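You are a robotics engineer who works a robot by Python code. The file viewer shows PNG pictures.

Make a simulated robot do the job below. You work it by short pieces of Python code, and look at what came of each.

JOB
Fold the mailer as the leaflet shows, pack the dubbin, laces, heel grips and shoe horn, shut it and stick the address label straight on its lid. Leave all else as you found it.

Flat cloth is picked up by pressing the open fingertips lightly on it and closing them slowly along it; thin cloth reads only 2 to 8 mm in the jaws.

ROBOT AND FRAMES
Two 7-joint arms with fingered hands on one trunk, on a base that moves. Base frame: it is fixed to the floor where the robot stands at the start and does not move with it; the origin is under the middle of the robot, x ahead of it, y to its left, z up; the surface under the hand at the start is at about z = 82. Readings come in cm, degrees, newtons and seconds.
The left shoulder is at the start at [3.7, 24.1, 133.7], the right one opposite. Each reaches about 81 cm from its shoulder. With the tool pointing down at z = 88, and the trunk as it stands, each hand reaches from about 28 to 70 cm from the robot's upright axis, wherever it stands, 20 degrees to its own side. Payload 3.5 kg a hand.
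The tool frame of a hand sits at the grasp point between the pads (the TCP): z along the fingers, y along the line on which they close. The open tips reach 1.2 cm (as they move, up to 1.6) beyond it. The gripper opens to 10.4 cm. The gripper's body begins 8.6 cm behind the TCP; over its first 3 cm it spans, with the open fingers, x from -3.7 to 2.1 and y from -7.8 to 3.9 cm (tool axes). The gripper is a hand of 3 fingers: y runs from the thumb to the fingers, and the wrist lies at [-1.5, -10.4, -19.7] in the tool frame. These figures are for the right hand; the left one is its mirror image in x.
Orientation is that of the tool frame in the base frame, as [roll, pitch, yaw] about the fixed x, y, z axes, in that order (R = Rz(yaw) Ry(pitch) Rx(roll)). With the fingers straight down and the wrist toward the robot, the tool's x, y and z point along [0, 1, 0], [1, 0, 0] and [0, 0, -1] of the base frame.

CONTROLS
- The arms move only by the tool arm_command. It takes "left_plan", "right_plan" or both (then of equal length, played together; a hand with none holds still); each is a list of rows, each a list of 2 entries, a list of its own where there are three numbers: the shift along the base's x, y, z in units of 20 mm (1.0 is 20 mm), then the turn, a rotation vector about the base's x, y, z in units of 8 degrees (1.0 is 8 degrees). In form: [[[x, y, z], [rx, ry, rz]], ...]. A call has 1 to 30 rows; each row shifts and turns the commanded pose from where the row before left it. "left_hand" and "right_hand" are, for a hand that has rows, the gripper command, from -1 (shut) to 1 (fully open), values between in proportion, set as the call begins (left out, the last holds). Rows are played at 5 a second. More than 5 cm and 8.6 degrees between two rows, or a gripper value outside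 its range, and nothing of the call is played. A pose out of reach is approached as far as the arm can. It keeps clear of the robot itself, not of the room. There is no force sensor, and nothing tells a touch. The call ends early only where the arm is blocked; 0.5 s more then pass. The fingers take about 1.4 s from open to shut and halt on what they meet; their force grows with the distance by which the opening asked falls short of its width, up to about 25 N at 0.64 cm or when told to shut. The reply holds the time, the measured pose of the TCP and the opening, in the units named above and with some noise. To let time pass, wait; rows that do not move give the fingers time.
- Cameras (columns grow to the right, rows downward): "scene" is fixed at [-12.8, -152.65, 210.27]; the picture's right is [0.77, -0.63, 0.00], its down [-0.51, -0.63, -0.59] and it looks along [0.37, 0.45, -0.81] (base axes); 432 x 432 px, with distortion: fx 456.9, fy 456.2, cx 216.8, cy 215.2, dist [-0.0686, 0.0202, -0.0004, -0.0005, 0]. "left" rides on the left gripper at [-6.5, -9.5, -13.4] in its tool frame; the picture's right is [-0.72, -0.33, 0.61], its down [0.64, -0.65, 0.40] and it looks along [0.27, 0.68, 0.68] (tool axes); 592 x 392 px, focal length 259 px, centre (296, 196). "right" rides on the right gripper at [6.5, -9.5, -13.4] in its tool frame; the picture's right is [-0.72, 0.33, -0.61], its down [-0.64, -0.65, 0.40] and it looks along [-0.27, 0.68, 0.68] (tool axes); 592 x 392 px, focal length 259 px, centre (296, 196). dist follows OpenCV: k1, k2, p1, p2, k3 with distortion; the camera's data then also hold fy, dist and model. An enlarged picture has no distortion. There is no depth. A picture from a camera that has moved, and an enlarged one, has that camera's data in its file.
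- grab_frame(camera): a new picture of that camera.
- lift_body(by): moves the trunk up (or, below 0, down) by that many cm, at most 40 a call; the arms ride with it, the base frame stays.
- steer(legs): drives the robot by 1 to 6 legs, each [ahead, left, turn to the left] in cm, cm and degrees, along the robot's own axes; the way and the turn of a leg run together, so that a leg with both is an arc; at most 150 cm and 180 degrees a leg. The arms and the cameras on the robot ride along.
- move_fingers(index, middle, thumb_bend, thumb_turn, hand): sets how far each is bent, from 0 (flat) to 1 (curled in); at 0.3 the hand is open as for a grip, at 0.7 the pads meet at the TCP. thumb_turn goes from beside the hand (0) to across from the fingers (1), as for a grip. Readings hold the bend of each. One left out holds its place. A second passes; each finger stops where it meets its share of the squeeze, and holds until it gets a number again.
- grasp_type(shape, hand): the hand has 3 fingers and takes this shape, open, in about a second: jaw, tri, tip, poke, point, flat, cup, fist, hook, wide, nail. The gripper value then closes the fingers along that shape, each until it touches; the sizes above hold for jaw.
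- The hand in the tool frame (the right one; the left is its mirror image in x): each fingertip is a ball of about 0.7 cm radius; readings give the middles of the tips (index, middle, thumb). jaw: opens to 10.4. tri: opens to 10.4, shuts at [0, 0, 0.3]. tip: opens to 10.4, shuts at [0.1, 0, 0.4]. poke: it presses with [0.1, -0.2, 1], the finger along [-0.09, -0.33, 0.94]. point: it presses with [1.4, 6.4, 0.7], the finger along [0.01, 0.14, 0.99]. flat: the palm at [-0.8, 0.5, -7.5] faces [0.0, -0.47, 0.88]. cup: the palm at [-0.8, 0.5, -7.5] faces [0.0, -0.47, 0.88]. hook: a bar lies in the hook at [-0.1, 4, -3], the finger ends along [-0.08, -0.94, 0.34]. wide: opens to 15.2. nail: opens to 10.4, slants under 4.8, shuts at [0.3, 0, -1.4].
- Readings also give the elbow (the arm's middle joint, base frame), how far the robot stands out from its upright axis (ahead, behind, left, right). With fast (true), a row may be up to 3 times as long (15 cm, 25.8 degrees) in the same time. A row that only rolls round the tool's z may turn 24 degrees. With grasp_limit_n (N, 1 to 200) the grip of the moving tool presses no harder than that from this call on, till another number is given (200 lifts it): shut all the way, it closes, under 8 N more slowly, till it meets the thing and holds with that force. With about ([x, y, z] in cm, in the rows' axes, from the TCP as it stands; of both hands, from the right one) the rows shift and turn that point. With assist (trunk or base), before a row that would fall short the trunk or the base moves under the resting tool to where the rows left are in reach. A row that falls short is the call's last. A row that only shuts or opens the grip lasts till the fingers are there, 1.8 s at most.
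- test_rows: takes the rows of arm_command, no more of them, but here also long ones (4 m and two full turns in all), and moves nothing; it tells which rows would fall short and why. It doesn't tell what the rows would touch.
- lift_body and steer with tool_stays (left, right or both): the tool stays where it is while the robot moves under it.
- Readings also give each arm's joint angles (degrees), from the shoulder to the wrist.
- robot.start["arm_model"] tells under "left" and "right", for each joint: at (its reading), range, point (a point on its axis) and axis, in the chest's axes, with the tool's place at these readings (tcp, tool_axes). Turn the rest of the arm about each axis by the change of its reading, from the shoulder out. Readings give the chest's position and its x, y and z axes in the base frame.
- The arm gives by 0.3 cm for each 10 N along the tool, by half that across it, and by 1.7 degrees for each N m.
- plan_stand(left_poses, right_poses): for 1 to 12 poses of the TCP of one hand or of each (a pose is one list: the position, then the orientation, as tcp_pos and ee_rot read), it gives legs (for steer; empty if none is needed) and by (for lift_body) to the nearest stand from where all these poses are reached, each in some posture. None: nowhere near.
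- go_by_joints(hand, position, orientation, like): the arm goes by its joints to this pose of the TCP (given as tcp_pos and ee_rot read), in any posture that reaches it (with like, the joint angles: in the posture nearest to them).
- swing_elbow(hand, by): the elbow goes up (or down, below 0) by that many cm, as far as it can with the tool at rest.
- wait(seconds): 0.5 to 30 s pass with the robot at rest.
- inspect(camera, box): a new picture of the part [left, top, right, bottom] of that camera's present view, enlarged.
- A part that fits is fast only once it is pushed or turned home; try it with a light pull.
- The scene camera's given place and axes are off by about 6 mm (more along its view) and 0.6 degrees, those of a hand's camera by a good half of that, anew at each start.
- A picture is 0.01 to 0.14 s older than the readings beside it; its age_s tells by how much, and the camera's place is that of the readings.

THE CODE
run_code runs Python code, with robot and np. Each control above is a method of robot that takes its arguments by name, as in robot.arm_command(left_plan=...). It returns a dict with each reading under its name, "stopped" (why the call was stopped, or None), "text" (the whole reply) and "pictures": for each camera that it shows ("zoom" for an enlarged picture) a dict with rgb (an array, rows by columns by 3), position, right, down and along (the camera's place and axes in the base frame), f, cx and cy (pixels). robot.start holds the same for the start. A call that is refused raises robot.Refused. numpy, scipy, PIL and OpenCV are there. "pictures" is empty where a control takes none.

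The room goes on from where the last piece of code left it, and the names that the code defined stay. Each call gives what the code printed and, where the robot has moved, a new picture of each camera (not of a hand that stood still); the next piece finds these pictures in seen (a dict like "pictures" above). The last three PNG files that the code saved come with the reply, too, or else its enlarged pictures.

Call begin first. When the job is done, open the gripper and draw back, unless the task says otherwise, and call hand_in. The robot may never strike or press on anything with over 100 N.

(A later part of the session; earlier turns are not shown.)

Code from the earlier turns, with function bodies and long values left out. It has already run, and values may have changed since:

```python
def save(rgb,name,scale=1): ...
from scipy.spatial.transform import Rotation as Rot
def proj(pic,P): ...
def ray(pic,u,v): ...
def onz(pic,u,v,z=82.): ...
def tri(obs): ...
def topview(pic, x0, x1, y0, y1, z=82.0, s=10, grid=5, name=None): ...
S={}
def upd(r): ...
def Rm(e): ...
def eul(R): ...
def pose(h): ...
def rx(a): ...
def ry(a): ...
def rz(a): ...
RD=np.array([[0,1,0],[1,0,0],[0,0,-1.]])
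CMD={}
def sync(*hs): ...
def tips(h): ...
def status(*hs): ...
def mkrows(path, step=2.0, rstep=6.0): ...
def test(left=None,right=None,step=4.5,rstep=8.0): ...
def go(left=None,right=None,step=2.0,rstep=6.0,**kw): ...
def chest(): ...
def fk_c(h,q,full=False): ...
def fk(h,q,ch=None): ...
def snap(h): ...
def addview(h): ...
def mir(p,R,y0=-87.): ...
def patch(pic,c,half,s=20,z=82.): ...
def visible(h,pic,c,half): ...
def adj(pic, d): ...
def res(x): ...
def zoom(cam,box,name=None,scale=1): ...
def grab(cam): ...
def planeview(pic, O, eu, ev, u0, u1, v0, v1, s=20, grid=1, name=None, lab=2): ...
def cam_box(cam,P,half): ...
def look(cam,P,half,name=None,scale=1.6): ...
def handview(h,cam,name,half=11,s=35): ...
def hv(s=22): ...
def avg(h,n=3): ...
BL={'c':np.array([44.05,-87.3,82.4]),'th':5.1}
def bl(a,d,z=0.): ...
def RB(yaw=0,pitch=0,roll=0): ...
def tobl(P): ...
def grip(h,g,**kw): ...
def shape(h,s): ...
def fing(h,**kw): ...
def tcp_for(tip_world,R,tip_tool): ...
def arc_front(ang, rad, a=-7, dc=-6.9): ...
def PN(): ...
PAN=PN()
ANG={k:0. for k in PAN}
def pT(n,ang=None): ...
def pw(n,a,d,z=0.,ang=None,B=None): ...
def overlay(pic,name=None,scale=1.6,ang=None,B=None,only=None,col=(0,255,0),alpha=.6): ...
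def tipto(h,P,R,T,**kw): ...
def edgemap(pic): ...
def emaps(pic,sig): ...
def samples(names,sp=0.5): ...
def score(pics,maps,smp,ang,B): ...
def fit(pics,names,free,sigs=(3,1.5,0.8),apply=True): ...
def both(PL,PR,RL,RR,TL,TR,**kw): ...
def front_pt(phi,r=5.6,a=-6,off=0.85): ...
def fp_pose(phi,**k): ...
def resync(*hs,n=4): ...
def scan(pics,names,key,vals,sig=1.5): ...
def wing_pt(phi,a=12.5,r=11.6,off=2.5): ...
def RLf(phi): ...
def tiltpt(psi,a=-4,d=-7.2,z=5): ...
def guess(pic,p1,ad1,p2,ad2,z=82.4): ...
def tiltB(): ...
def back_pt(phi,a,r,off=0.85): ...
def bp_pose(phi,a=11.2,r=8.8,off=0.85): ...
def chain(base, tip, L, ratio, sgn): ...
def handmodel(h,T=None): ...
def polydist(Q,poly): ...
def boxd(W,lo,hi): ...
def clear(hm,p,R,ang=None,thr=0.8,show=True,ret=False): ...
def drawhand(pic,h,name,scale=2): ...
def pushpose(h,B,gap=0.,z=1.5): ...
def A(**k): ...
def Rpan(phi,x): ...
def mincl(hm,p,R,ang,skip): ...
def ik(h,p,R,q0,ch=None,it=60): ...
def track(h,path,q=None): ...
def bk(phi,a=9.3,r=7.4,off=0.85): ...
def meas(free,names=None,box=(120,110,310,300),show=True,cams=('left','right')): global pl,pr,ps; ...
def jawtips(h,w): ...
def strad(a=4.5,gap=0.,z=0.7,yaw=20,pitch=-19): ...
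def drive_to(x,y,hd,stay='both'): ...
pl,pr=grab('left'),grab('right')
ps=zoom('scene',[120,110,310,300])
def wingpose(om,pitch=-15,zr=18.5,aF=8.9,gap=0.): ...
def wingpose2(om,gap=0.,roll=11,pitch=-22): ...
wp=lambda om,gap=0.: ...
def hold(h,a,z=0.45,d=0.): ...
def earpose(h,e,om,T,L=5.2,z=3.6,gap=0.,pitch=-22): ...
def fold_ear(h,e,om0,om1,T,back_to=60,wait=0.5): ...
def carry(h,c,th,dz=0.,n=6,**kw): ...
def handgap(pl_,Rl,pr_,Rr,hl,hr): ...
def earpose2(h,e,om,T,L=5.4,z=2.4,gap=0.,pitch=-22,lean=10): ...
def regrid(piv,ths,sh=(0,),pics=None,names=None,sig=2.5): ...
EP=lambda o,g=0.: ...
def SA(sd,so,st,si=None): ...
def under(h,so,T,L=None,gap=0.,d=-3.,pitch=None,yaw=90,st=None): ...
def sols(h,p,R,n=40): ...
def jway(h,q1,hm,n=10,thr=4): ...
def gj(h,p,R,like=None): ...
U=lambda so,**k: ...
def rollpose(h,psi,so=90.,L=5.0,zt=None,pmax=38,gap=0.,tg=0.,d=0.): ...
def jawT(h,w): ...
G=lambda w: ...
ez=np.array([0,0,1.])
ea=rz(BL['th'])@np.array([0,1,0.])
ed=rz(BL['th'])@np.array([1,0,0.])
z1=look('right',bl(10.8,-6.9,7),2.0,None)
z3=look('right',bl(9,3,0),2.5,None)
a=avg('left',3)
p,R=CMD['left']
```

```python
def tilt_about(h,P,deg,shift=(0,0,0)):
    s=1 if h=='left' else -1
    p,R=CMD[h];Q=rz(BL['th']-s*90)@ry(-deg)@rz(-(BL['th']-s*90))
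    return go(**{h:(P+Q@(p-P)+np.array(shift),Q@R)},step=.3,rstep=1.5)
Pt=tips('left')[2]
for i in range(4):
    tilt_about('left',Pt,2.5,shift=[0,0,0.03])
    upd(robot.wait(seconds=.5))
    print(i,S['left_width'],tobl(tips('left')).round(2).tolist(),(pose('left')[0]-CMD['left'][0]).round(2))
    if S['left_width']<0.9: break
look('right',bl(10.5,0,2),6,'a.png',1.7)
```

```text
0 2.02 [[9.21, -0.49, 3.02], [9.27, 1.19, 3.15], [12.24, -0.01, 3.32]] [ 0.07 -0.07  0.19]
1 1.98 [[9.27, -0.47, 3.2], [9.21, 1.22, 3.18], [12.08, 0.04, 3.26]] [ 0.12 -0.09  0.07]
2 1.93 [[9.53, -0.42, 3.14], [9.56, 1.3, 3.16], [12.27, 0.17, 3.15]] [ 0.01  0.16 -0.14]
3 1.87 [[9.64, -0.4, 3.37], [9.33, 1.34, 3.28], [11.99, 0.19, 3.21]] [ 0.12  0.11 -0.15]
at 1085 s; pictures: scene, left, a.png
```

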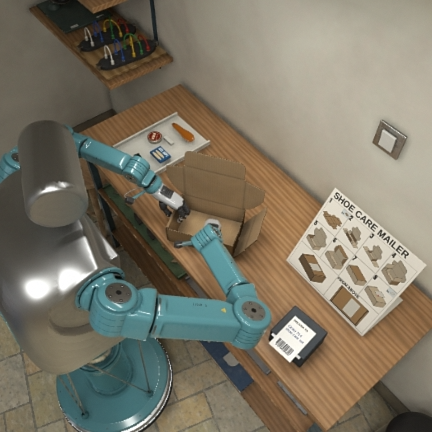

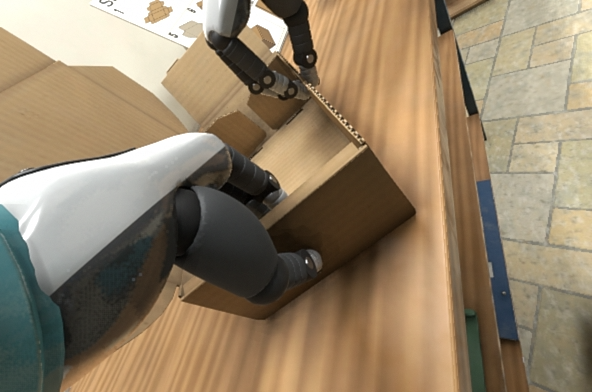

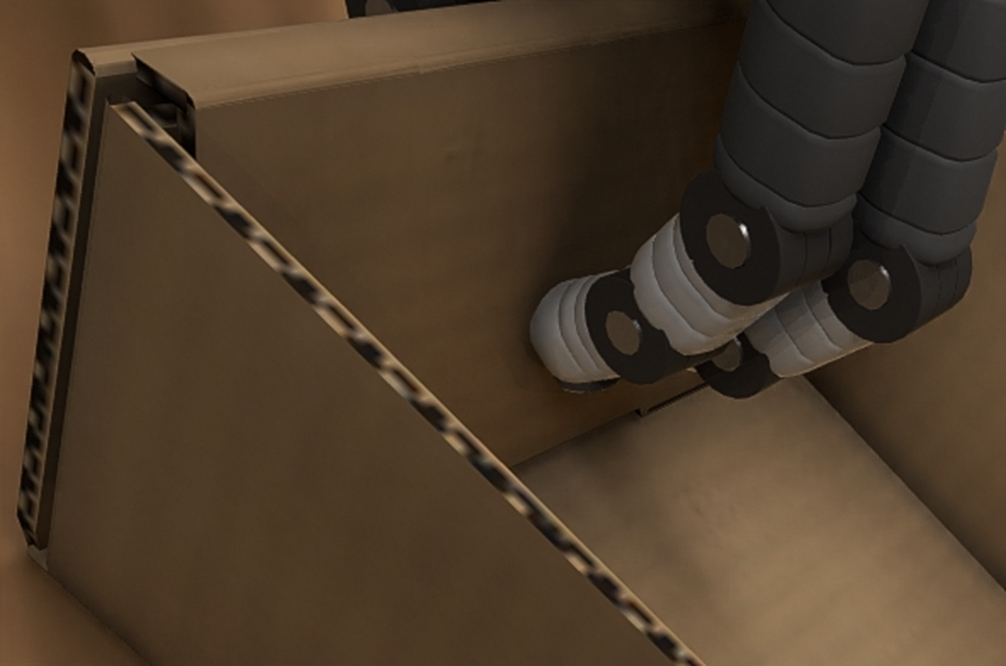

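```python
def rep(h,tag=''):
    a=avg(h,2);p,R=CMD[h]
    print(tag,'w',S[h+'_width'],'bend',S[h+'_bend'],'tips',tobl(a[0]+a[1]@pose(h)[1].T).round(2).tolist(),'err',(tobl(a[0])-tobl(p)).round(2))
rep('left')
r=fing('left',index=0.85,middle=0.85,thumb_bend=0.85);print(r['text'][:400]);rep('left','fing')
for i in range(2):
    tilt_about('left',Pt,2.5,shift=[0,0,0.0])
    rep('left',i)
look('right',bl(10.5,0,2),6,'a.png',1.7)
```

```text
w 1.18 bend [0.7, 0.68, 0.66, 1.0] tips [[10.03, -0.37, 3.28], [9.94, 1.47, 3.29], [11.87, 0.3, 3.25]] err [ 0.12  0.24 -0.13]
t: 1088.2
left_tcp_pos: [34.23, -74.85, 85.98]
left_ee_rot: [174.8, 0.2, 33.8]
left_width: 0.54
left_shape: fingers
left_bend: [0.71, 0.7, 0.68, 1.0]
left_fingertips: [[-0.79, 0.76, 0.24], [1.17, 0.84, 0.31], [0.0, -1.16, 0.23]]
left_joint angles: [57.8, 46.3, -76.7, 113.9, 51.0, -44.7, 13.2]
left_elbow: [15.02, -39.78, 107.61]
right_tcp_pos: [36.26, -90.92, 87.47]
right_ee_rot: [177.7, 0.0, 128.6
fing w 0.54 bend [0.71, 0.7, 0.68, 1.0] tips [[10.01, -0.47, 3.41], [9.93, 1.49, 3.34], [11.93, 0.32, 3.24]] err [-0.14  0.25  0.02]
0 w 0.54 bend [0.7, 0.7, 0.68, 1.0] tips [[10.19, -0.67, 3.4], [10.09, 1.29, 3.34], [11.89, 0.02, 3.16]] err [ 0.03  0.05 -0.07]
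1 w 0.55 bend [0.7, 0.7, 0.68, 1.0] tips [[10.19, -0.63, 3.49], [10.09, 1.33, 3.43], [12.05, 0.1, 2.99]] err [ 0.03  0.1  -0.07]
at 1093 s; pictures: scene, left, a.png
```

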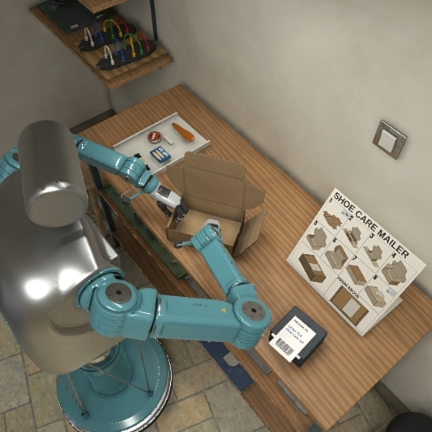

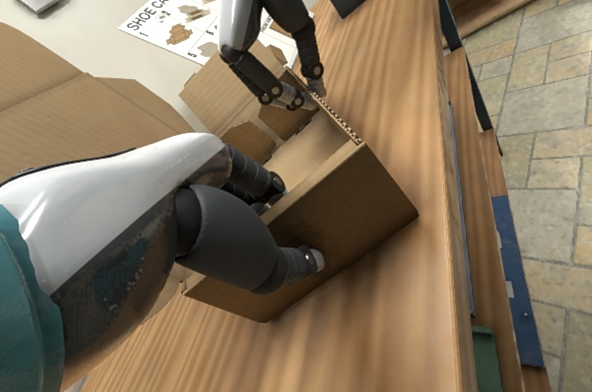

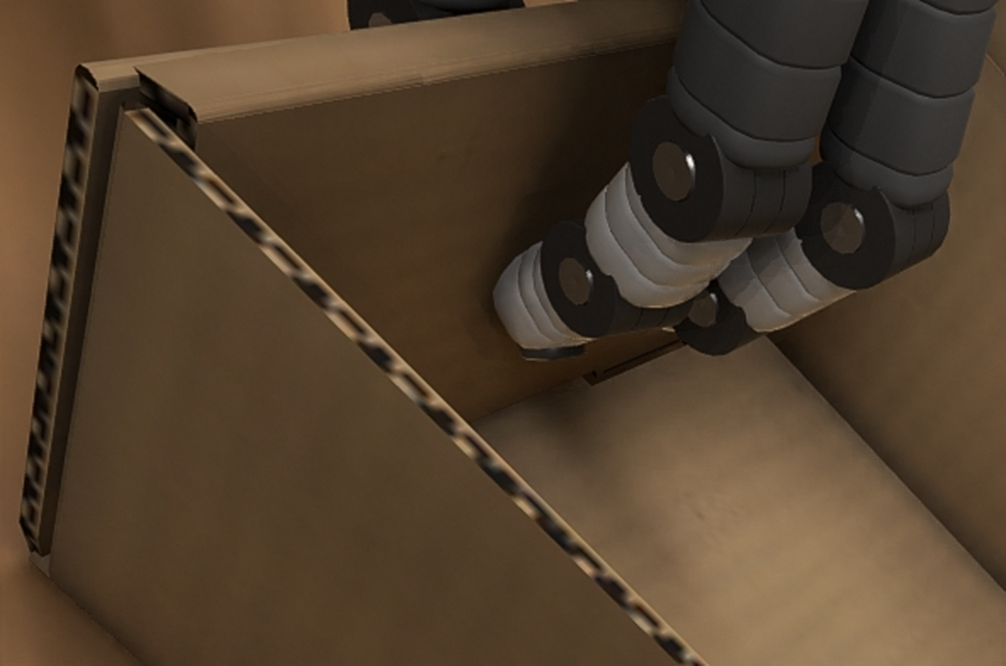

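```python
Pt=tips('left')[2]
tilt_about('left',Pt,-9,shift=[0,0,-0.05]);rep('left')
grip('left',G(1.5));upd(robot.wait(seconds=1.5));rep('left','1.5')
grip('left',G(4));upd(robot.wait(seconds=1.5));rep('left','4')
look('right',bl(10.5,0,2),6,'a.png',1.7)
```

```text
w 0.53 bend [0.71, 0.71, 0.69, 1.0] tips [[10.15, -0.57, 3.26], [10.14, 1.27, 3.38], [12.07, 0.16, 2.99]] err [0.   0.09 0.02]
1.5 w 1.28 bend [0.71, 0.7, 0.65, 1.0] tips [[9.98, -0.53, 3.18], [9.86, 1.32, 3.31], [12.36, 0.18, 2.95]] err [-0.12  0.1  -0.11]
4 w 4.06 bend [0.55, 0.55, 0.55, 1.0] tips [[8.0, -0.43, 2.99], [8.07, 1.25, 2.96], [13.63, 0.15, 2.94]] err [-0.13  0.1  -0.11]
at 1103 s; pictures: scene, left, a.png
```

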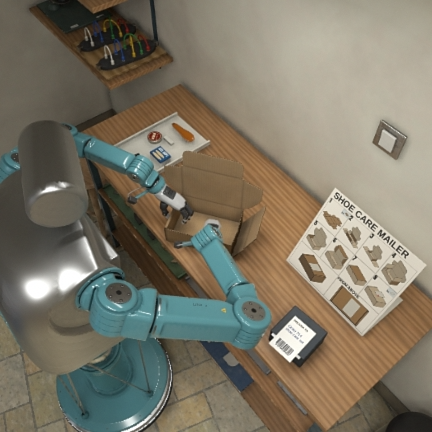

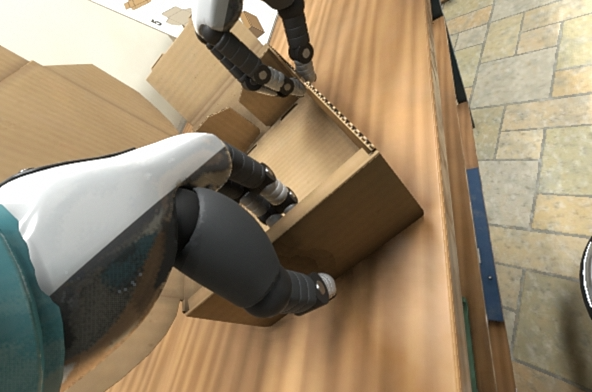

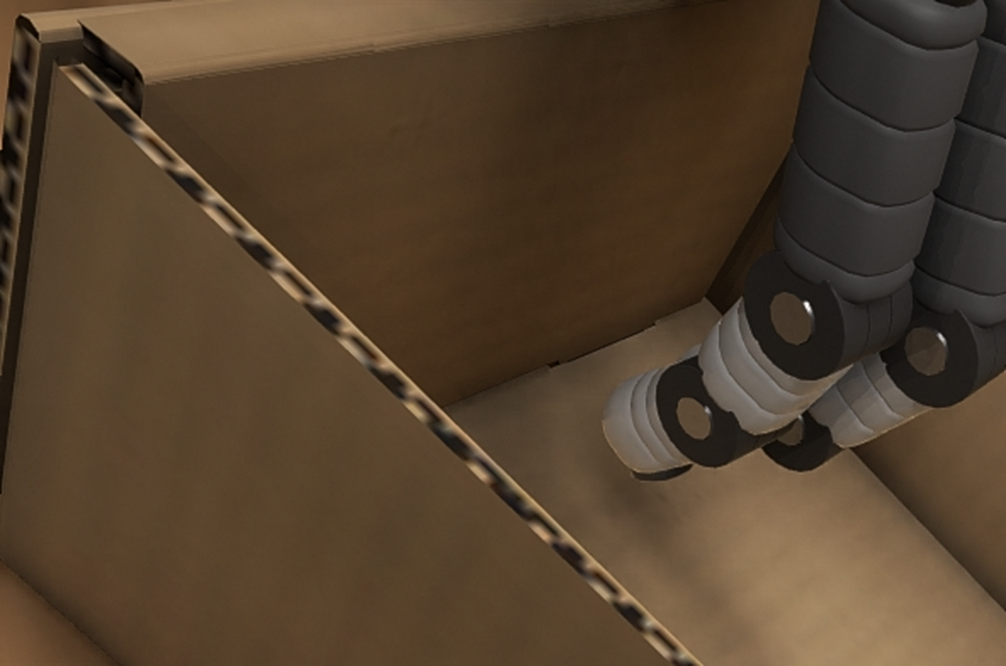

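```python
ANG.update(soL=89,stL=90,siL=91,feL=90,beL=90)
p,R=CMD['right'];go(right=(p+[0,0,0.45],R))
grip('right',-0.3);upd(robot.wait(seconds=1))
p,R=CMD['right']
path=[(p+[0,0,9],R),(np.array([29,-100,103.]),rz(55)@ry(-15)@RD),(np.array([24,-108,105.]),rz(68)@ry(-24)@RD)]
hr=handmodel('right')
for q,R_ in path: print(clear(hr,q,R_,thr=3))
t=test(right=path);print(t)
if 'every row' in t:
    go(right=path,step=2.5)
    meas(['x','y','th','front','back','soL','soR'])
    print(ANG)
```

```text
every row is in reach
right fingertips at the last pose, as now bent (base frame): [[24.4, -105.5, 105.7], [25.9, -106.2, 105.6], [23.1, -110.2, 103.6]]
fit [ 41.91 -85.14  82.4 ] 13.26 {'front': np.float64(90.2), 'back': np.float64(85.7), 'soL': np.float64(117.1), 'soR': np.float64(58.2)}
{'floor': 0.0, 'front': np.float64(90.16078633883491), 'back': np.float64(85.74000700435585), 'lid': np.float64(0.09458165200017526), 'tuck': 0.0, 'feL': 90, 'beL': 90, 'soL': np.float64(117.09115255183609), 'stL': 90, 'siL': 91, 'wL': np.float64(-8.201440605388306), 'slotLb': 0.0, 'slotLf': 0.0, 'feR': 87.0, 'beR': np.float64(86.77053705213777), 'soR': np.float64(58.22042609301286), 'stR': 3, 'siR': np.float64(4.664879199940376), 'wR': 0.0, 'slotRb': 0.0, 'slotRf': 0.0}
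at 1110 s; pictures: scene, right, a.png, b.png, c.png
```

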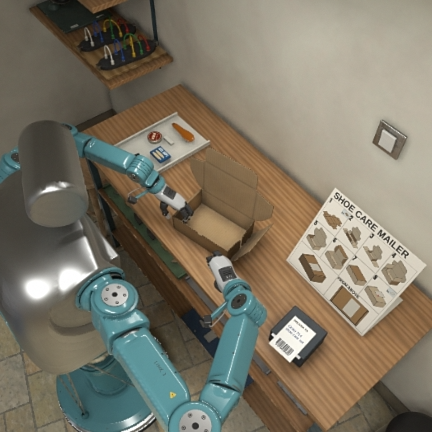

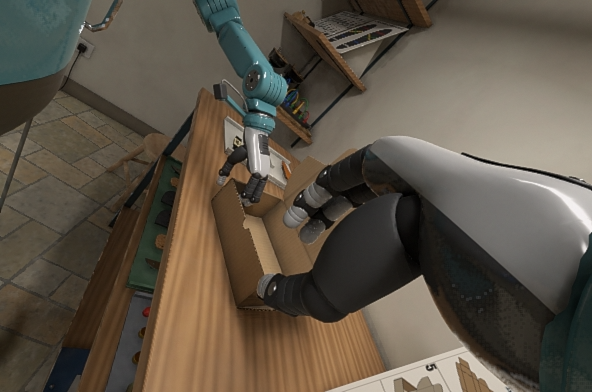

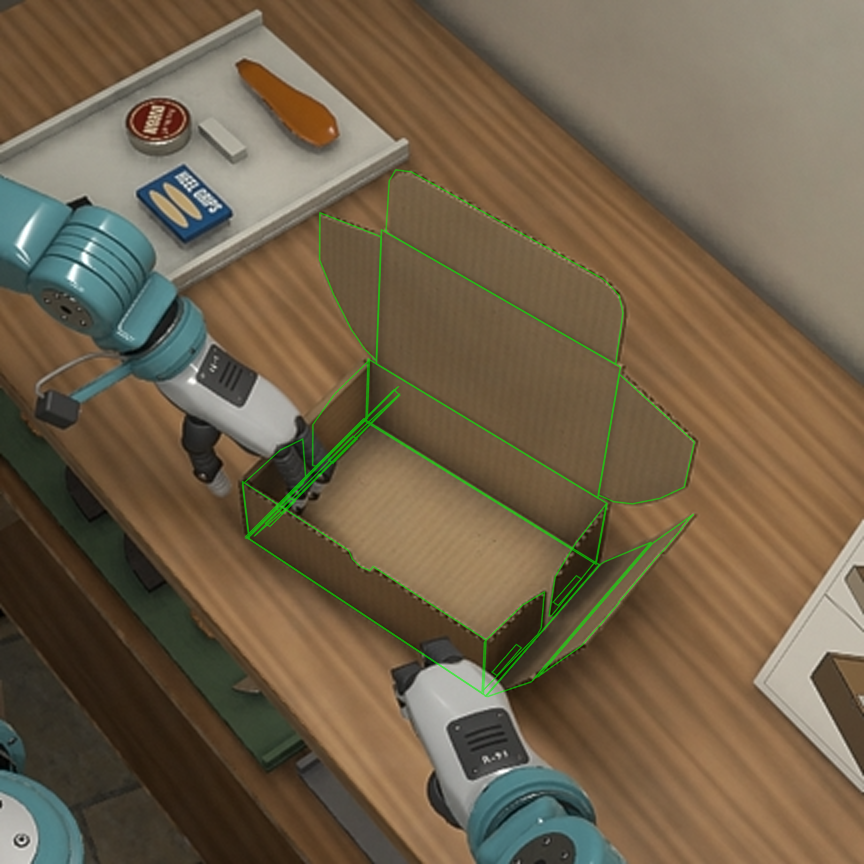

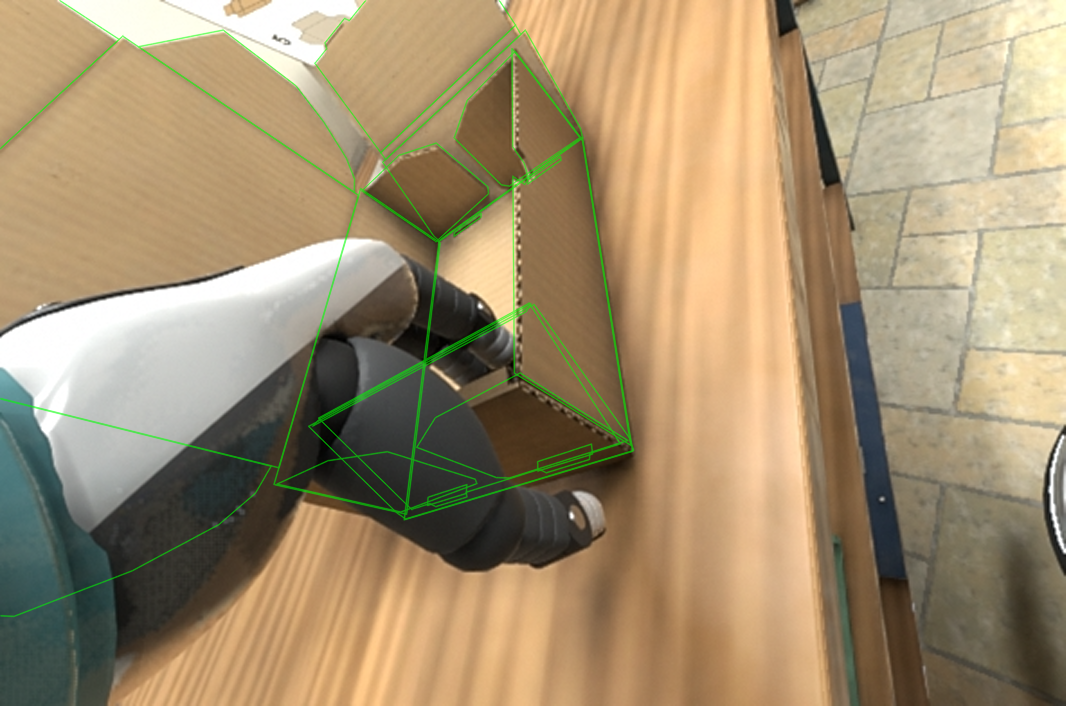

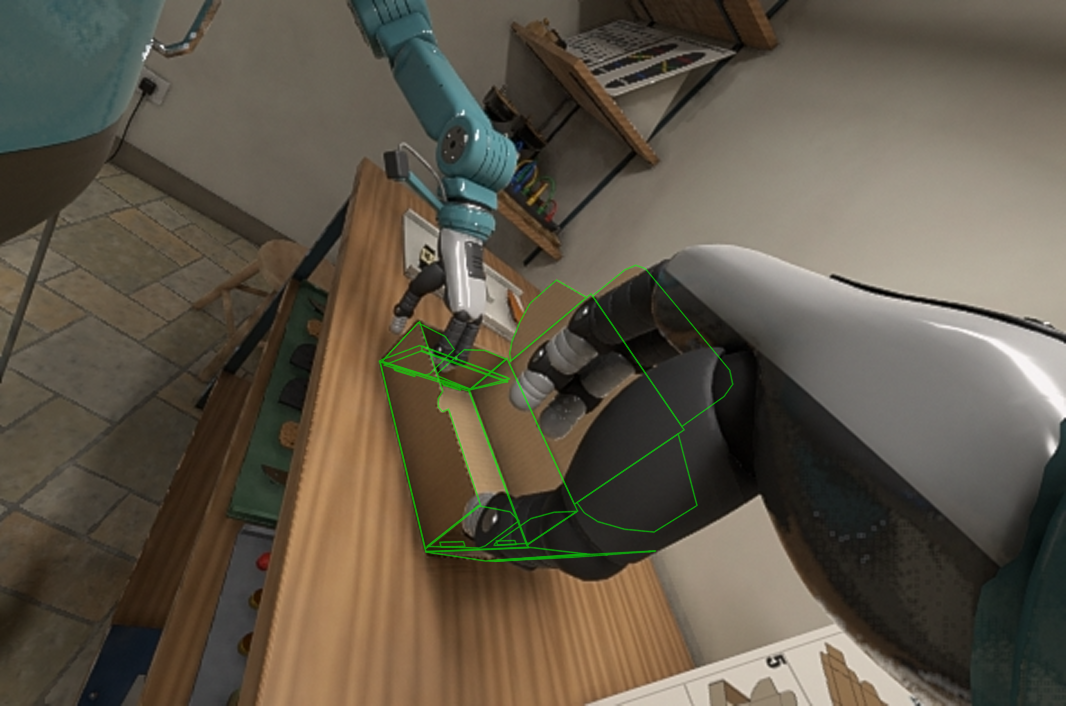

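```python
ANG.update(soL=90)
hl=handmodel('left');print(clear(hl,*CMD['left'],thr=1.5))
R=RB(-90,-3);P=bl(11.0,0,4.6)
p0,R0=CMD['left']
for t in np.linspace(0,1,5):
    Rt=Rot.from_rotvec(Rot.from_matrix(R@R0.T).as_rotvec()*t).as_matrix()@R0
    print(clear(hl,p0+(P-p0)*t,Rt,thr=0.6))
go(left=(P,R),step=.8,rstep=3)
grip('left',-1);upd(robot.wait(seconds=1.5));rep('left')
c0=BL['c'].copy();t0=BL['th']
Q=rz(-14-t0);print(test(left=(np.array([39,-77,82.4])+Q@(P-c0),Q@R)))
carry('left',(39,-77),-14.,dz=0.05)
meas([],show=False)
regrid(CMD['left'][0],np.arange(-30,5,1.5),sh=(-1,-.5,0,.5,1))
fit([ps,pl,pr],list(PAN),['x','y','th','front','back','soR'])
overlay(ps,'a.png',2);overlay(pr,'c.png',1.8)
```

```text
siL-mtip:0.37 feL-mtip:0.6 siL-m2:0.76 soL-mtip:0.9 feL-m2:0.99 siL-itip:1.02 feL-itip:1.25 siL-i2:1.27 soL-m2:1.29
siL-mtip:0.37




 w 0.39 bend [0.7, 0.69, 0.68, 1.0] tips [[10.03, -0.9, 4.27], [10.09, 1.01, 4.21], [11.86, -0.12, 4.19]] err [-0.14 -0.04 -0.01]
every row is in reach
left fingertips at the last pose, as now bent (base frame): [[40.8, -66.9, 86.6], [42.5, -67.4, 86.6], [41.9, -65.3, 86.6]]
[(np.float64(3232.6), np.float64(-10.5), array([ 39.7, -77.1,  82.4])), (np.float64(3218.1), np.float64(-10.5), array([ 39.7, -76.6,  82.4])), (np.float64(3203.0), np.float64(-12.0), array([ 39.4, -77.1,  82.4]))]
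fit [ 39.69 -77.11  82.4 ] -10.81 {'front': np.float64(90.2), 'back': np.float64(86.0), 'soR': np.float64(57.2)}
at 1119 s; pictures: scene, left, a.png, c.png
```

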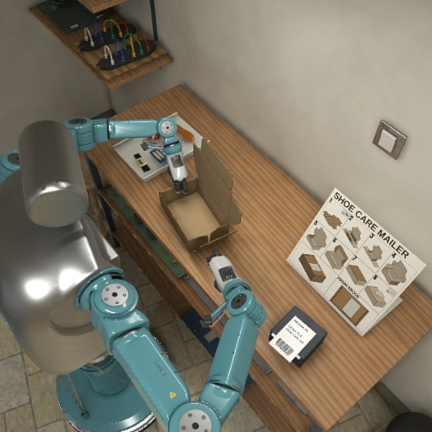

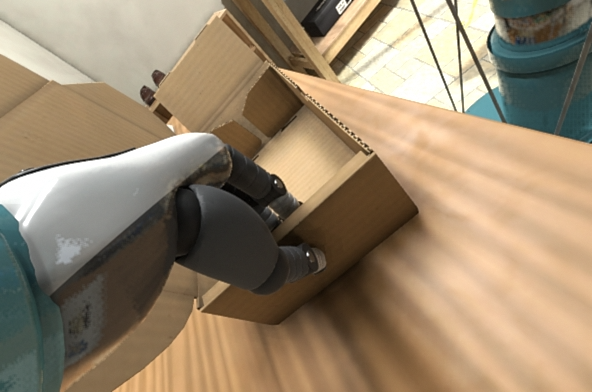

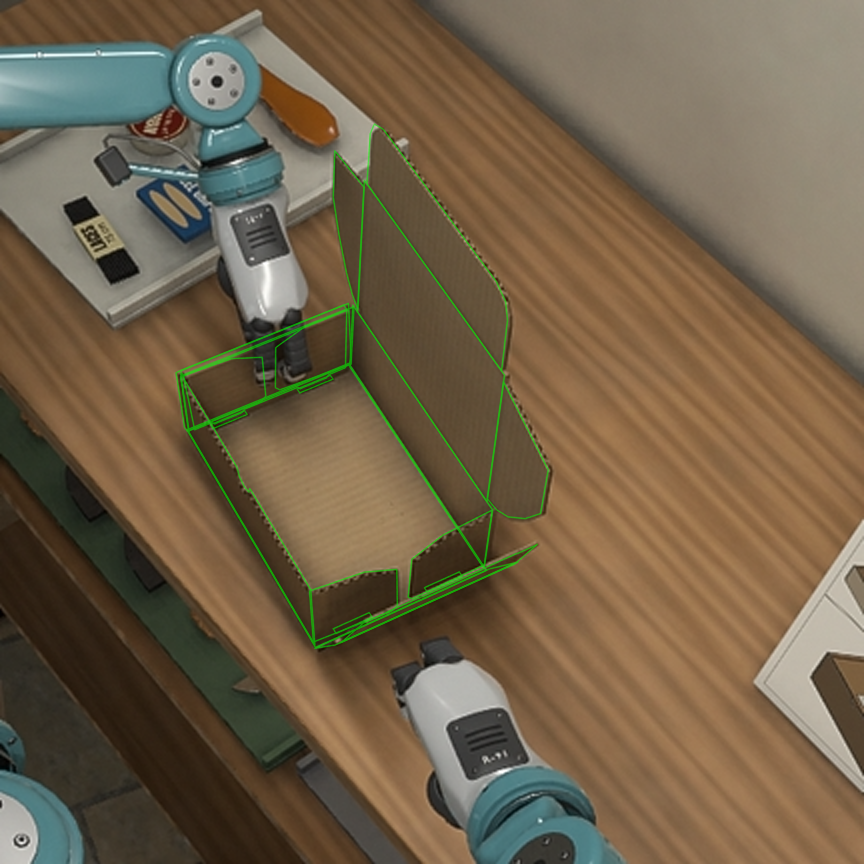

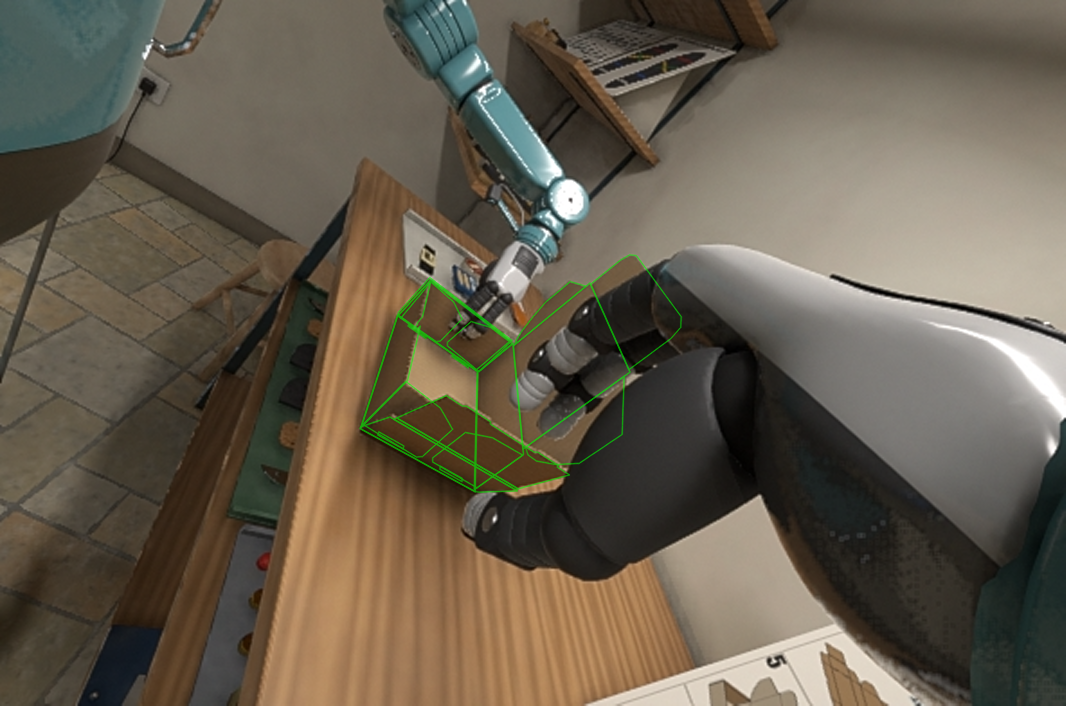

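```python
grip('left',G(3.2));upd(robot.wait(seconds=1.5))
hl=handmodel('left')
p,R=CMD['left'];Rh=RB(-75,0);Ph=bl(3.6,0.5,0.6)
for q,R_ in [(p+[0,0,5.5],R),(Ph+[0,0,9.5],Rh),(Ph+[0,0,4],Rh),(Ph,Rh)]: print(clear(hl,q,R_,thr=1.5))
go(left=[(p+[0,0,5.5],R),(Ph+[0,0,9.5],Rh),(Ph+[0,0,1.5],Rh)],step=1.5)
meas(['x','y','th','soR'],show=False)
Rh=RB(-75,0);Ph=bl(3.6,0.5,0.55)
go(left=(Ph,Rh),step=.5);rep('left')
for psi,so in [(10,58),(20,90),(45,90),(70,90),(90,90),(110,90),(135,90),(160,90),(180,90)]:
    p,R,w,pit,ang=rollpose('right',psi,so,L=5.4);hm=handmodel('right',jawT('right',w))
    res=clear(hm,p,R,ang,ret=True)
    print(psi,tobl(p).round(1),round(w,1),round(pit),{k:round(res[k].min(),1) for k in ('wR','lid','TABLE','DISP','LEAF')},handgap(*CMD['left'],p,R,hl,hm)[0],clear(hl,*CMD['left'],ang,thr=1))
print(test(right=[rollpose('right',psi,so)[:2] for psi,so in [(12,58),(20,90),(45,90),(70,90),(90,90),(110,90),(135,90),(160,90),(180,90)]]))
track('right',[rollpose('right',psi,so)[:2] for psi,so in [(12,58),(20,90),(90,90),(135,90),(180,90)]])
```

```text
floor-itip:-0.5 floor-mtip:-0.49 TABLE-itip:-0.35 TABLE-mtip:-0.34 floor-ttip:-0.31 TABLE-ttip:-0.16 floor-m2:-0.08 floor-i2:-0.01 TABLE-m2:0.07
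fit [ 39.48 -77.83  82.4 ] -10.19 {'soR': np.float64(61.6)}
 w 2.9 bend [0.61, 0.59, 0.6, 1.0] tips [[1.2, 0.75, 0.73], [1.57, 2.38, 0.69], [5.48, 0.16, 0.77]] err [-0.19  0.27  0.45]
10 [-22.    0.    8.9] 7.7 38 {'wR': np.float64(6.3), 'lid': np.float64(9.8), 'TABLE': np.float64(5.3), 'DISP': np.float64(7.5), 'LEAF': np.float64(19.1)} 16.6 floor-itip:-0.55 floor-mtip:-0.54 TABLE-itip:-0.4 TABLE-mtip:-0.39 floor-ttip:-0.36 TABLE-ttip:-0.21 floor-m2:-0.13 floor-i2:-0.06 TABLE-m2:0.02
20 [-13.9   0.   10.7] 7.7 38 {'wR': np.float64(5.8), 'lid': np.float64(6.1), 'TABLE': np.float64(7.0), 'DISP': np.float64(13.0), 'LEAF': np.float64(20.2)} 9.01 floor-itip:-0.55 floor-mtip:-0.54 TABLE-itip:-0.4 TABLE-mtip:-0.39 floor-ttip:-0.36 TABLE-ttip:-0.21 floor-m2:-0.13 floor-i2:-0.06 TABLE-m2:0.02
45 [-11.6  -0.    9.7] 7.5 38 {'wR': np.float64(5.2), 'lid': np.float64(6.1), 'TABLE': np.float64(6.1), 'DISP': np.float64(14.0), 'LEAF': np.float64(19.8)} 6.53 floor-itip:-0.55 floor-mtip:-0.54 TABLE-itip:-0.4 TABLE-mtip:-0.39 floor-ttip:-0.36 TABLE-ttip:-0.21 floor-m2:-0.13 floor-i2:-0.06 TABLE-m2:0.02
70 [-9.7 -0.   8. ] 7.0 38 {'wR': np.float64(4.8), 'lid': np.float64(5.9), 'TABLE': np.float64(4.6), 'DISP': np.float64(14.4), 'LEAF': np.float64(18.7)} 4.49 floor-itip:-0.55 floor-mtip:-0.54 TABLE-itip:-0.4 TABLE-mtip:-0.39 floor-ttip:-0.36 TABLE-ttip:-0.21 floor-m2:-0.13 floor-i2:-0.06 TABLE-m2:0.02
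90 [-9.   0.   6.7] 6.4 33 {'wR': np.float64(4.4), 'lid': np.float64(5.7), 'TABLE': np.float64(3.7), 'DISP': np.float64(16.0), 'LEAF': np.float64(18.8)} 3.6 floor-itip:-0.55 floor-mtip:-0.54 TABLE-itip:-0.4 TABLE-mtip:-0.39 floor-ttip:-0.36 TABLE-ttip:-0.21 floor-m2:-0.13 floor-i2:-0.06 TABLE-m2:0.02
110 [-8.9  0.   5.6] 5.5 20 {'wR': np.float64(3.8), 'lid': np.float64(5.2), 'TABLE': np.float64(3.6), 'DISP': np.float64(20.1), 'LEAF': np.float64(20.3)} 2.89 floor-itip:-0.55 floor-mtip:-0.54 TABLE-itip:-0.4 TABLE-mtip:-0.39 floor-ttip:-0.36 TABLE-ttip:-0.21 floor-m2:-0.13 floor-i2:-0.06 TABLE-m2:0.02
135 [-9.2 -0.   4.4] 4.2 3 {'wR': np.float64(3.4), 'lid': np.float64(4.8), 'TABLE': np.float64(3.5), 'DISP': np.float64(25.6), 'LEAF': np.float64(22.4)} 2.36 floor-itip:-0.55 floor-mtip:-0.54 TABLE-itip:-0.4 TABLE-mtip:-0.39 floor-ttip:-0.36 TABLE-ttip:-0.21 floor-m2:-0.13 floor-i2:-0.06 TABLE-m2:0.02
160 [-10.1  -0.    3.2] 2.5 -7 {'wR': np.float64(3.3), 'lid': np.float64(4.5), 'TABLE': np.float64(2.0), 'DISP': np.float64(28.0), 'LEAF': np.float64(23.3)} 2.93 floor-itip:-0.55 floor-mtip:-0.54 TABLE-itip:-0.4 TABLE-mtip:-0.39 floor-ttip:-0.36 TABLE-ttip:-0.21 floor-m2:-0.13 floor-i2:-0.06 TABLE-m2:0.02
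180 [-10.9   0.    2.4] 0.7 -12 {'wR': np.float64(3.3), 'lid': np.float64(4.4), 'TABLE': np.float64(1.3), 'DISP': np.float64(28.7), 'LEAF': np.float64(23.6)} 3.49 floor-itip:-0.55 floor-mtip:-0.54 TABLE-itip:-0.4 TABLE-mtip:-0.39 floor-ttip:-0.36 TABLE-ttip:-0.21 floor-m2:-0.13 floor-i2:-0.06 TABLE-m2:0.02
every row is in reach
right fingertips at the last pose, as now bent (base frame): [[37.4, -86.1, 84.6], [39.0, -86.5, 84.6], [37.1, -91.3, 84.8]]
   [  63.   59.  -85.   93.  164.  -42. -108.] 0.0 elbow [  12. -132.  112.]
   [  68.   51.  -88.   96.  160.  -31. -100.] 0.01 elbow [  15. -129.  112.]
   [ 69.  41. -92.  90. 157. -25. -98.] 0.01 elbow [  18. -126.  110.]
   [ 103.   24. -132.   92.  149.  -13.  -64.] 0.0 elbow [  25. -118.  123.]
   [ 107.   18. -140.   91.  149.  -13.  -59.] 0.01 elbow [  26. -115.  125.]
at 1128 s; pictures: scene, left, 1461_zoom.png
```

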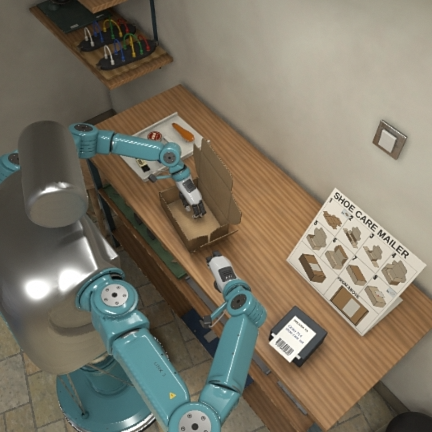

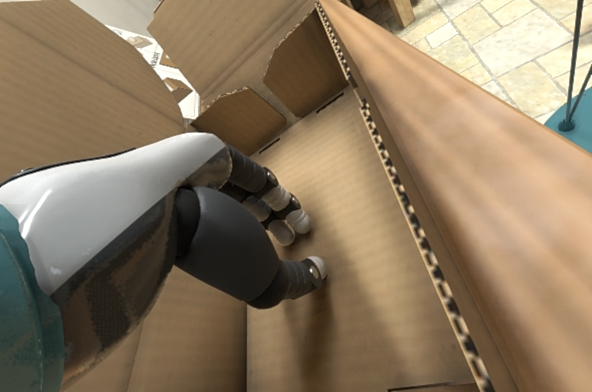

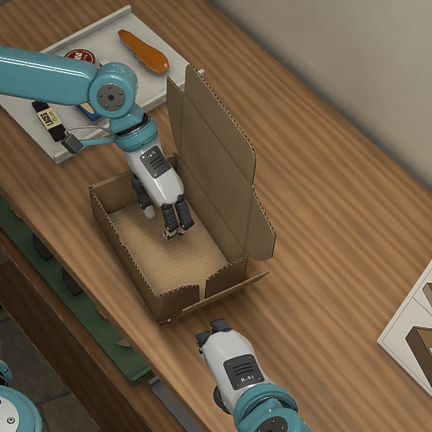

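```python
def RP(psi,so=90.5,**k):
    return rollpose('right',psi,so,L=np.interp(psi,[20,90,180],[5.4,5.5,4.9]),zt=np.interp(psi,[90,180],[2.6,2.2]),pmax=41,**k)
for psi in (20,70,90,110,135,160): p,R,w,pit,ang=RP(psi);print(psi,round(w,1),round(pit),end=' | ')
sd=rz(BL['th'])@np.array([0,-1,0.])
p,R,w,_,_=RP(10,59,gap=1.5)
hm=handmodel('right',jawT('right',7.8));print(clear(hm,p+sd*1+[-2,0,5],R,thr=5),clear(hm,p,R,thr=5))
t=test(right=[(p+sd*1+[-2,0,5],R),(p,R)]+[RP(psi)[:2] for psi in (20,70,90,110,135,160)]);print(t)
if 'every row' in t:
    go(right=[(p+sd*1+[-2,0,5],R),(p,R)],right_hand=G(7.8),step=2)
    go(right=[RP(psi,so)[:2] for psi,so in [(10,59),(14,70),(18,80),(20,90),(32,91),(45,91)]],step=.8)
    for psi in (58,70,80,90):
        p,R,w,pit,ang=RP(psi,91,tg=0.3)
        go(right=(p,R),right_hand=G(w),step=.6,rstep=2)
    ANG.update(soR=90,stR=45,siR=45)
    meas(['x','y','th','soR','stR','siR'])
    rep('right')
```

```text
20 8.9 41 | 70 8.4 41 | 90 7.8 41 | 110 6.2 31 | 135 4.4 20 | 160 2.4 10 | siR-itip:3.18 siR-mtip:3.39 siR-i2:3.62 siR-m2:3.76 siR-m2:1.93 siR-m1:1.98 siR-i2:2.42 siR-mtip:2.43 siR-itip:2.43 siR-i1:2.52 siR-m0:3.65 TABLE-ttip:4.01 siR-i0:4.12
every row is in reach
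right fingertips at the last pose, as now bent (base frame): [[37.5, -85.3, 85.3], [39.2, -85.7, 85.3], [37.2, -90.5, 84.5]]
fit [ 39.58 -77.62  82.4 ] -10.63 {'soR': np.float64(92.5), 'stR': np.float64(47.8), 'siR': np.float64(37.9)}
 w 7.67 bend [0.4, 0.4, 0.41, 0.99] tips [[-5.69, -0.65, 8.33], [-5.67, 1.04, 8.33], [-13.03, -0.09, 2.59]] err [-0.27 -0.05  0.02]
at 1141 s; pictures: scene, right, left, a.png, b.png, c.png
```

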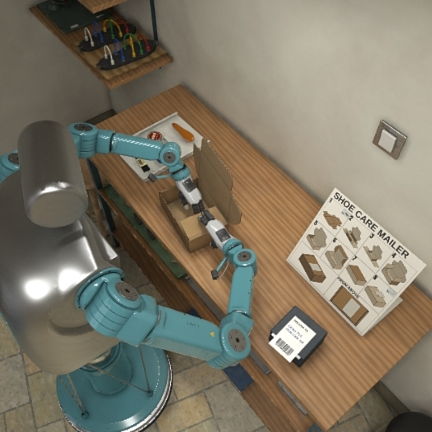

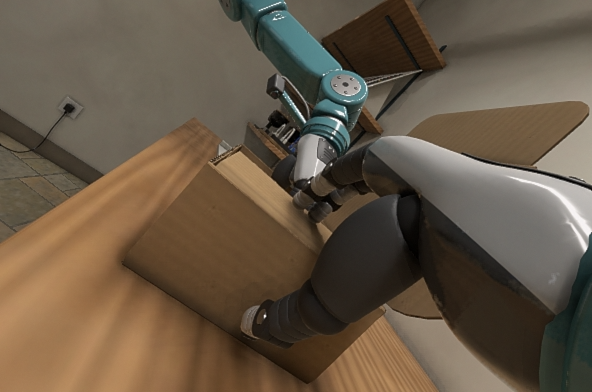

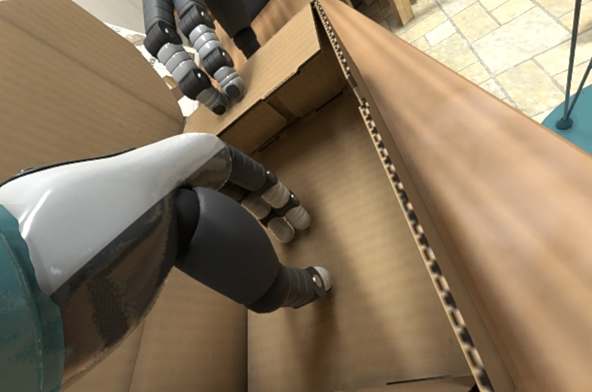

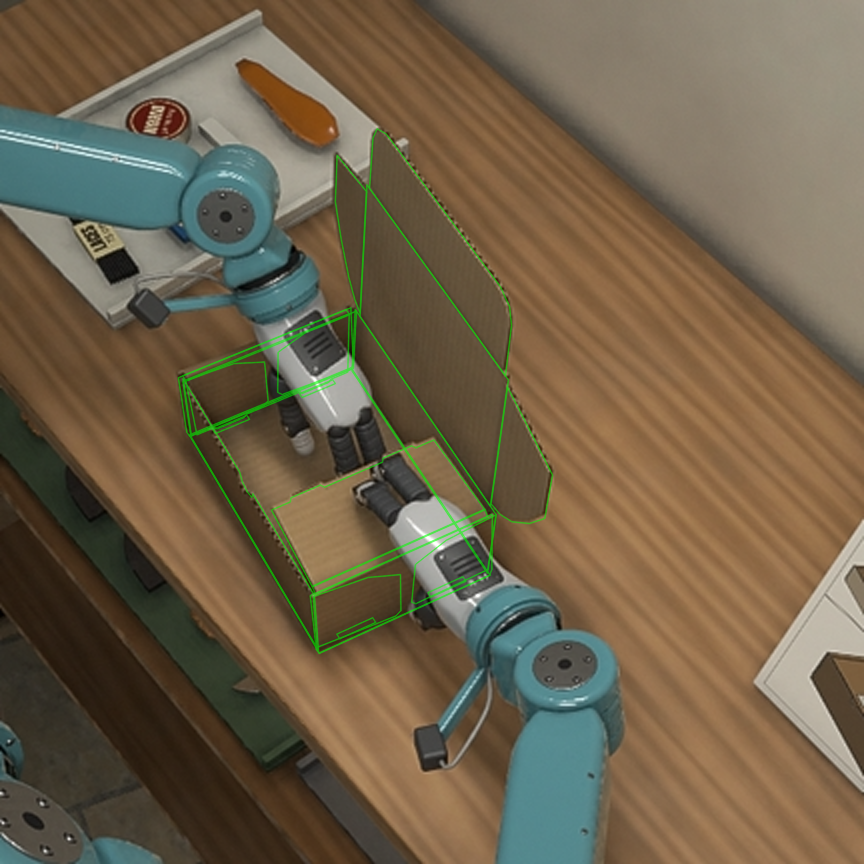

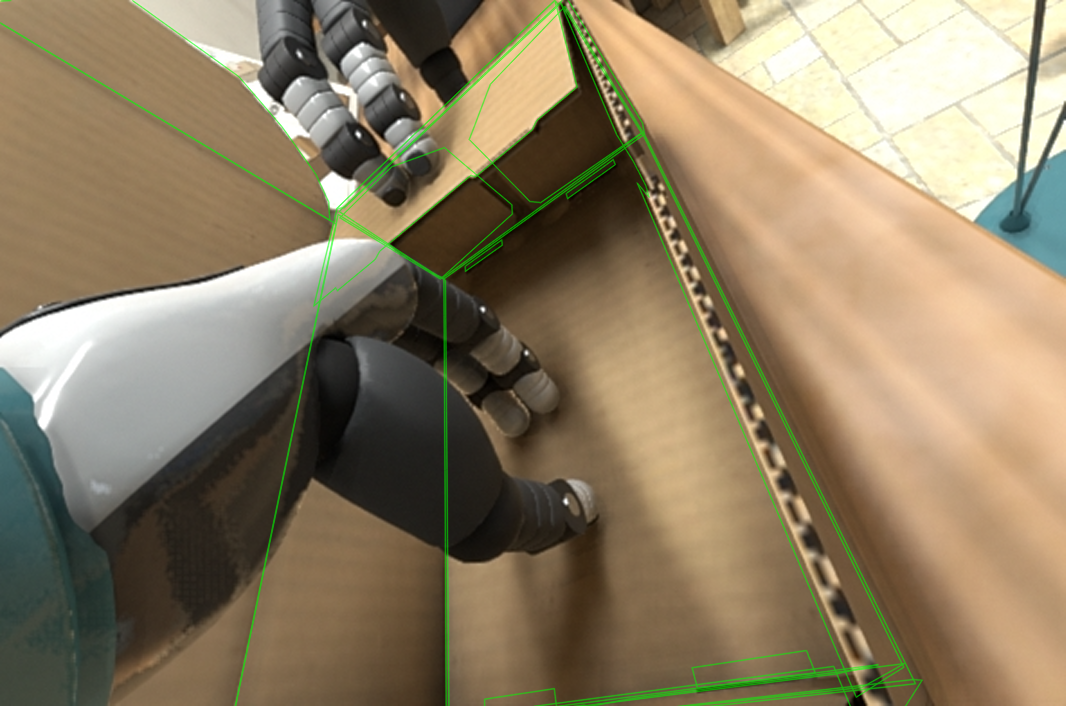

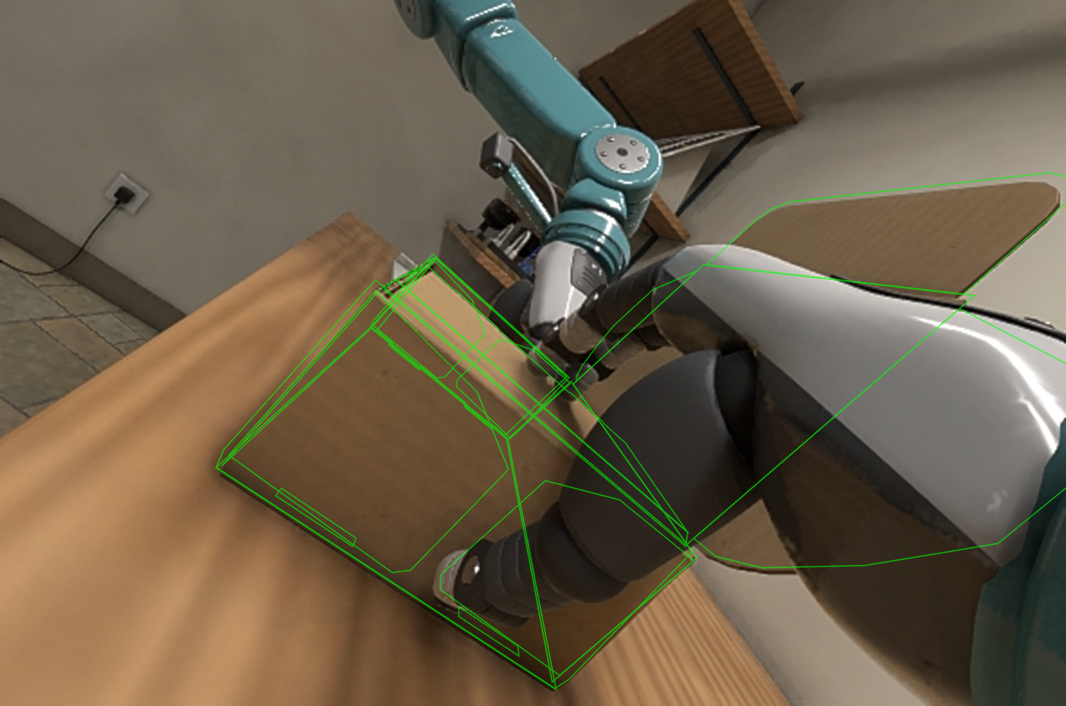

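```python
for psi in (100,110,120,130,140,150,160):
    p,R,w,pit,ang=RP(psi)
    r=go(right=(p,R),right_hand=G(w),step=.5,rstep=3)
    if not r['ok']: break
rep('right','160')
look('left',bl(-10.5,0,2),7,'a.png',1.7)
if r['ok']:
    sd=rz(BL['th'])@np.array([0,-1,0.])
    Pt=tips('right')[2]
    grip('right',-1)
    tilt_about('right',Pt,3,shift=sd*0.7+[0,0,0.1])
    upd(robot.wait(seconds=2));rep('right','shut')
    look('left',bl(-10.5,0,2),7,'b.png',1.7)
```

```text
160 w 2.36 bend [0.6, 0.6, 0.63, 1.0] tips [[-8.2, -0.7, 2.79], [-8.25, 1.04, 2.92], [-11.68, -0.09, 2.44]] err [-0.07 -0.04 -0.02]
shut w 1.99 bend [0.63, 0.63, 0.65, 1.0] tips [[-9.27, -0.54, 3.04], [-9.17, 1.0, 3.12], [-12.12, -0.03, 2.65]] err [-0.12  0.05 -0.09]
at 1154 s; pictures: scene, right, a.png, b.png
```

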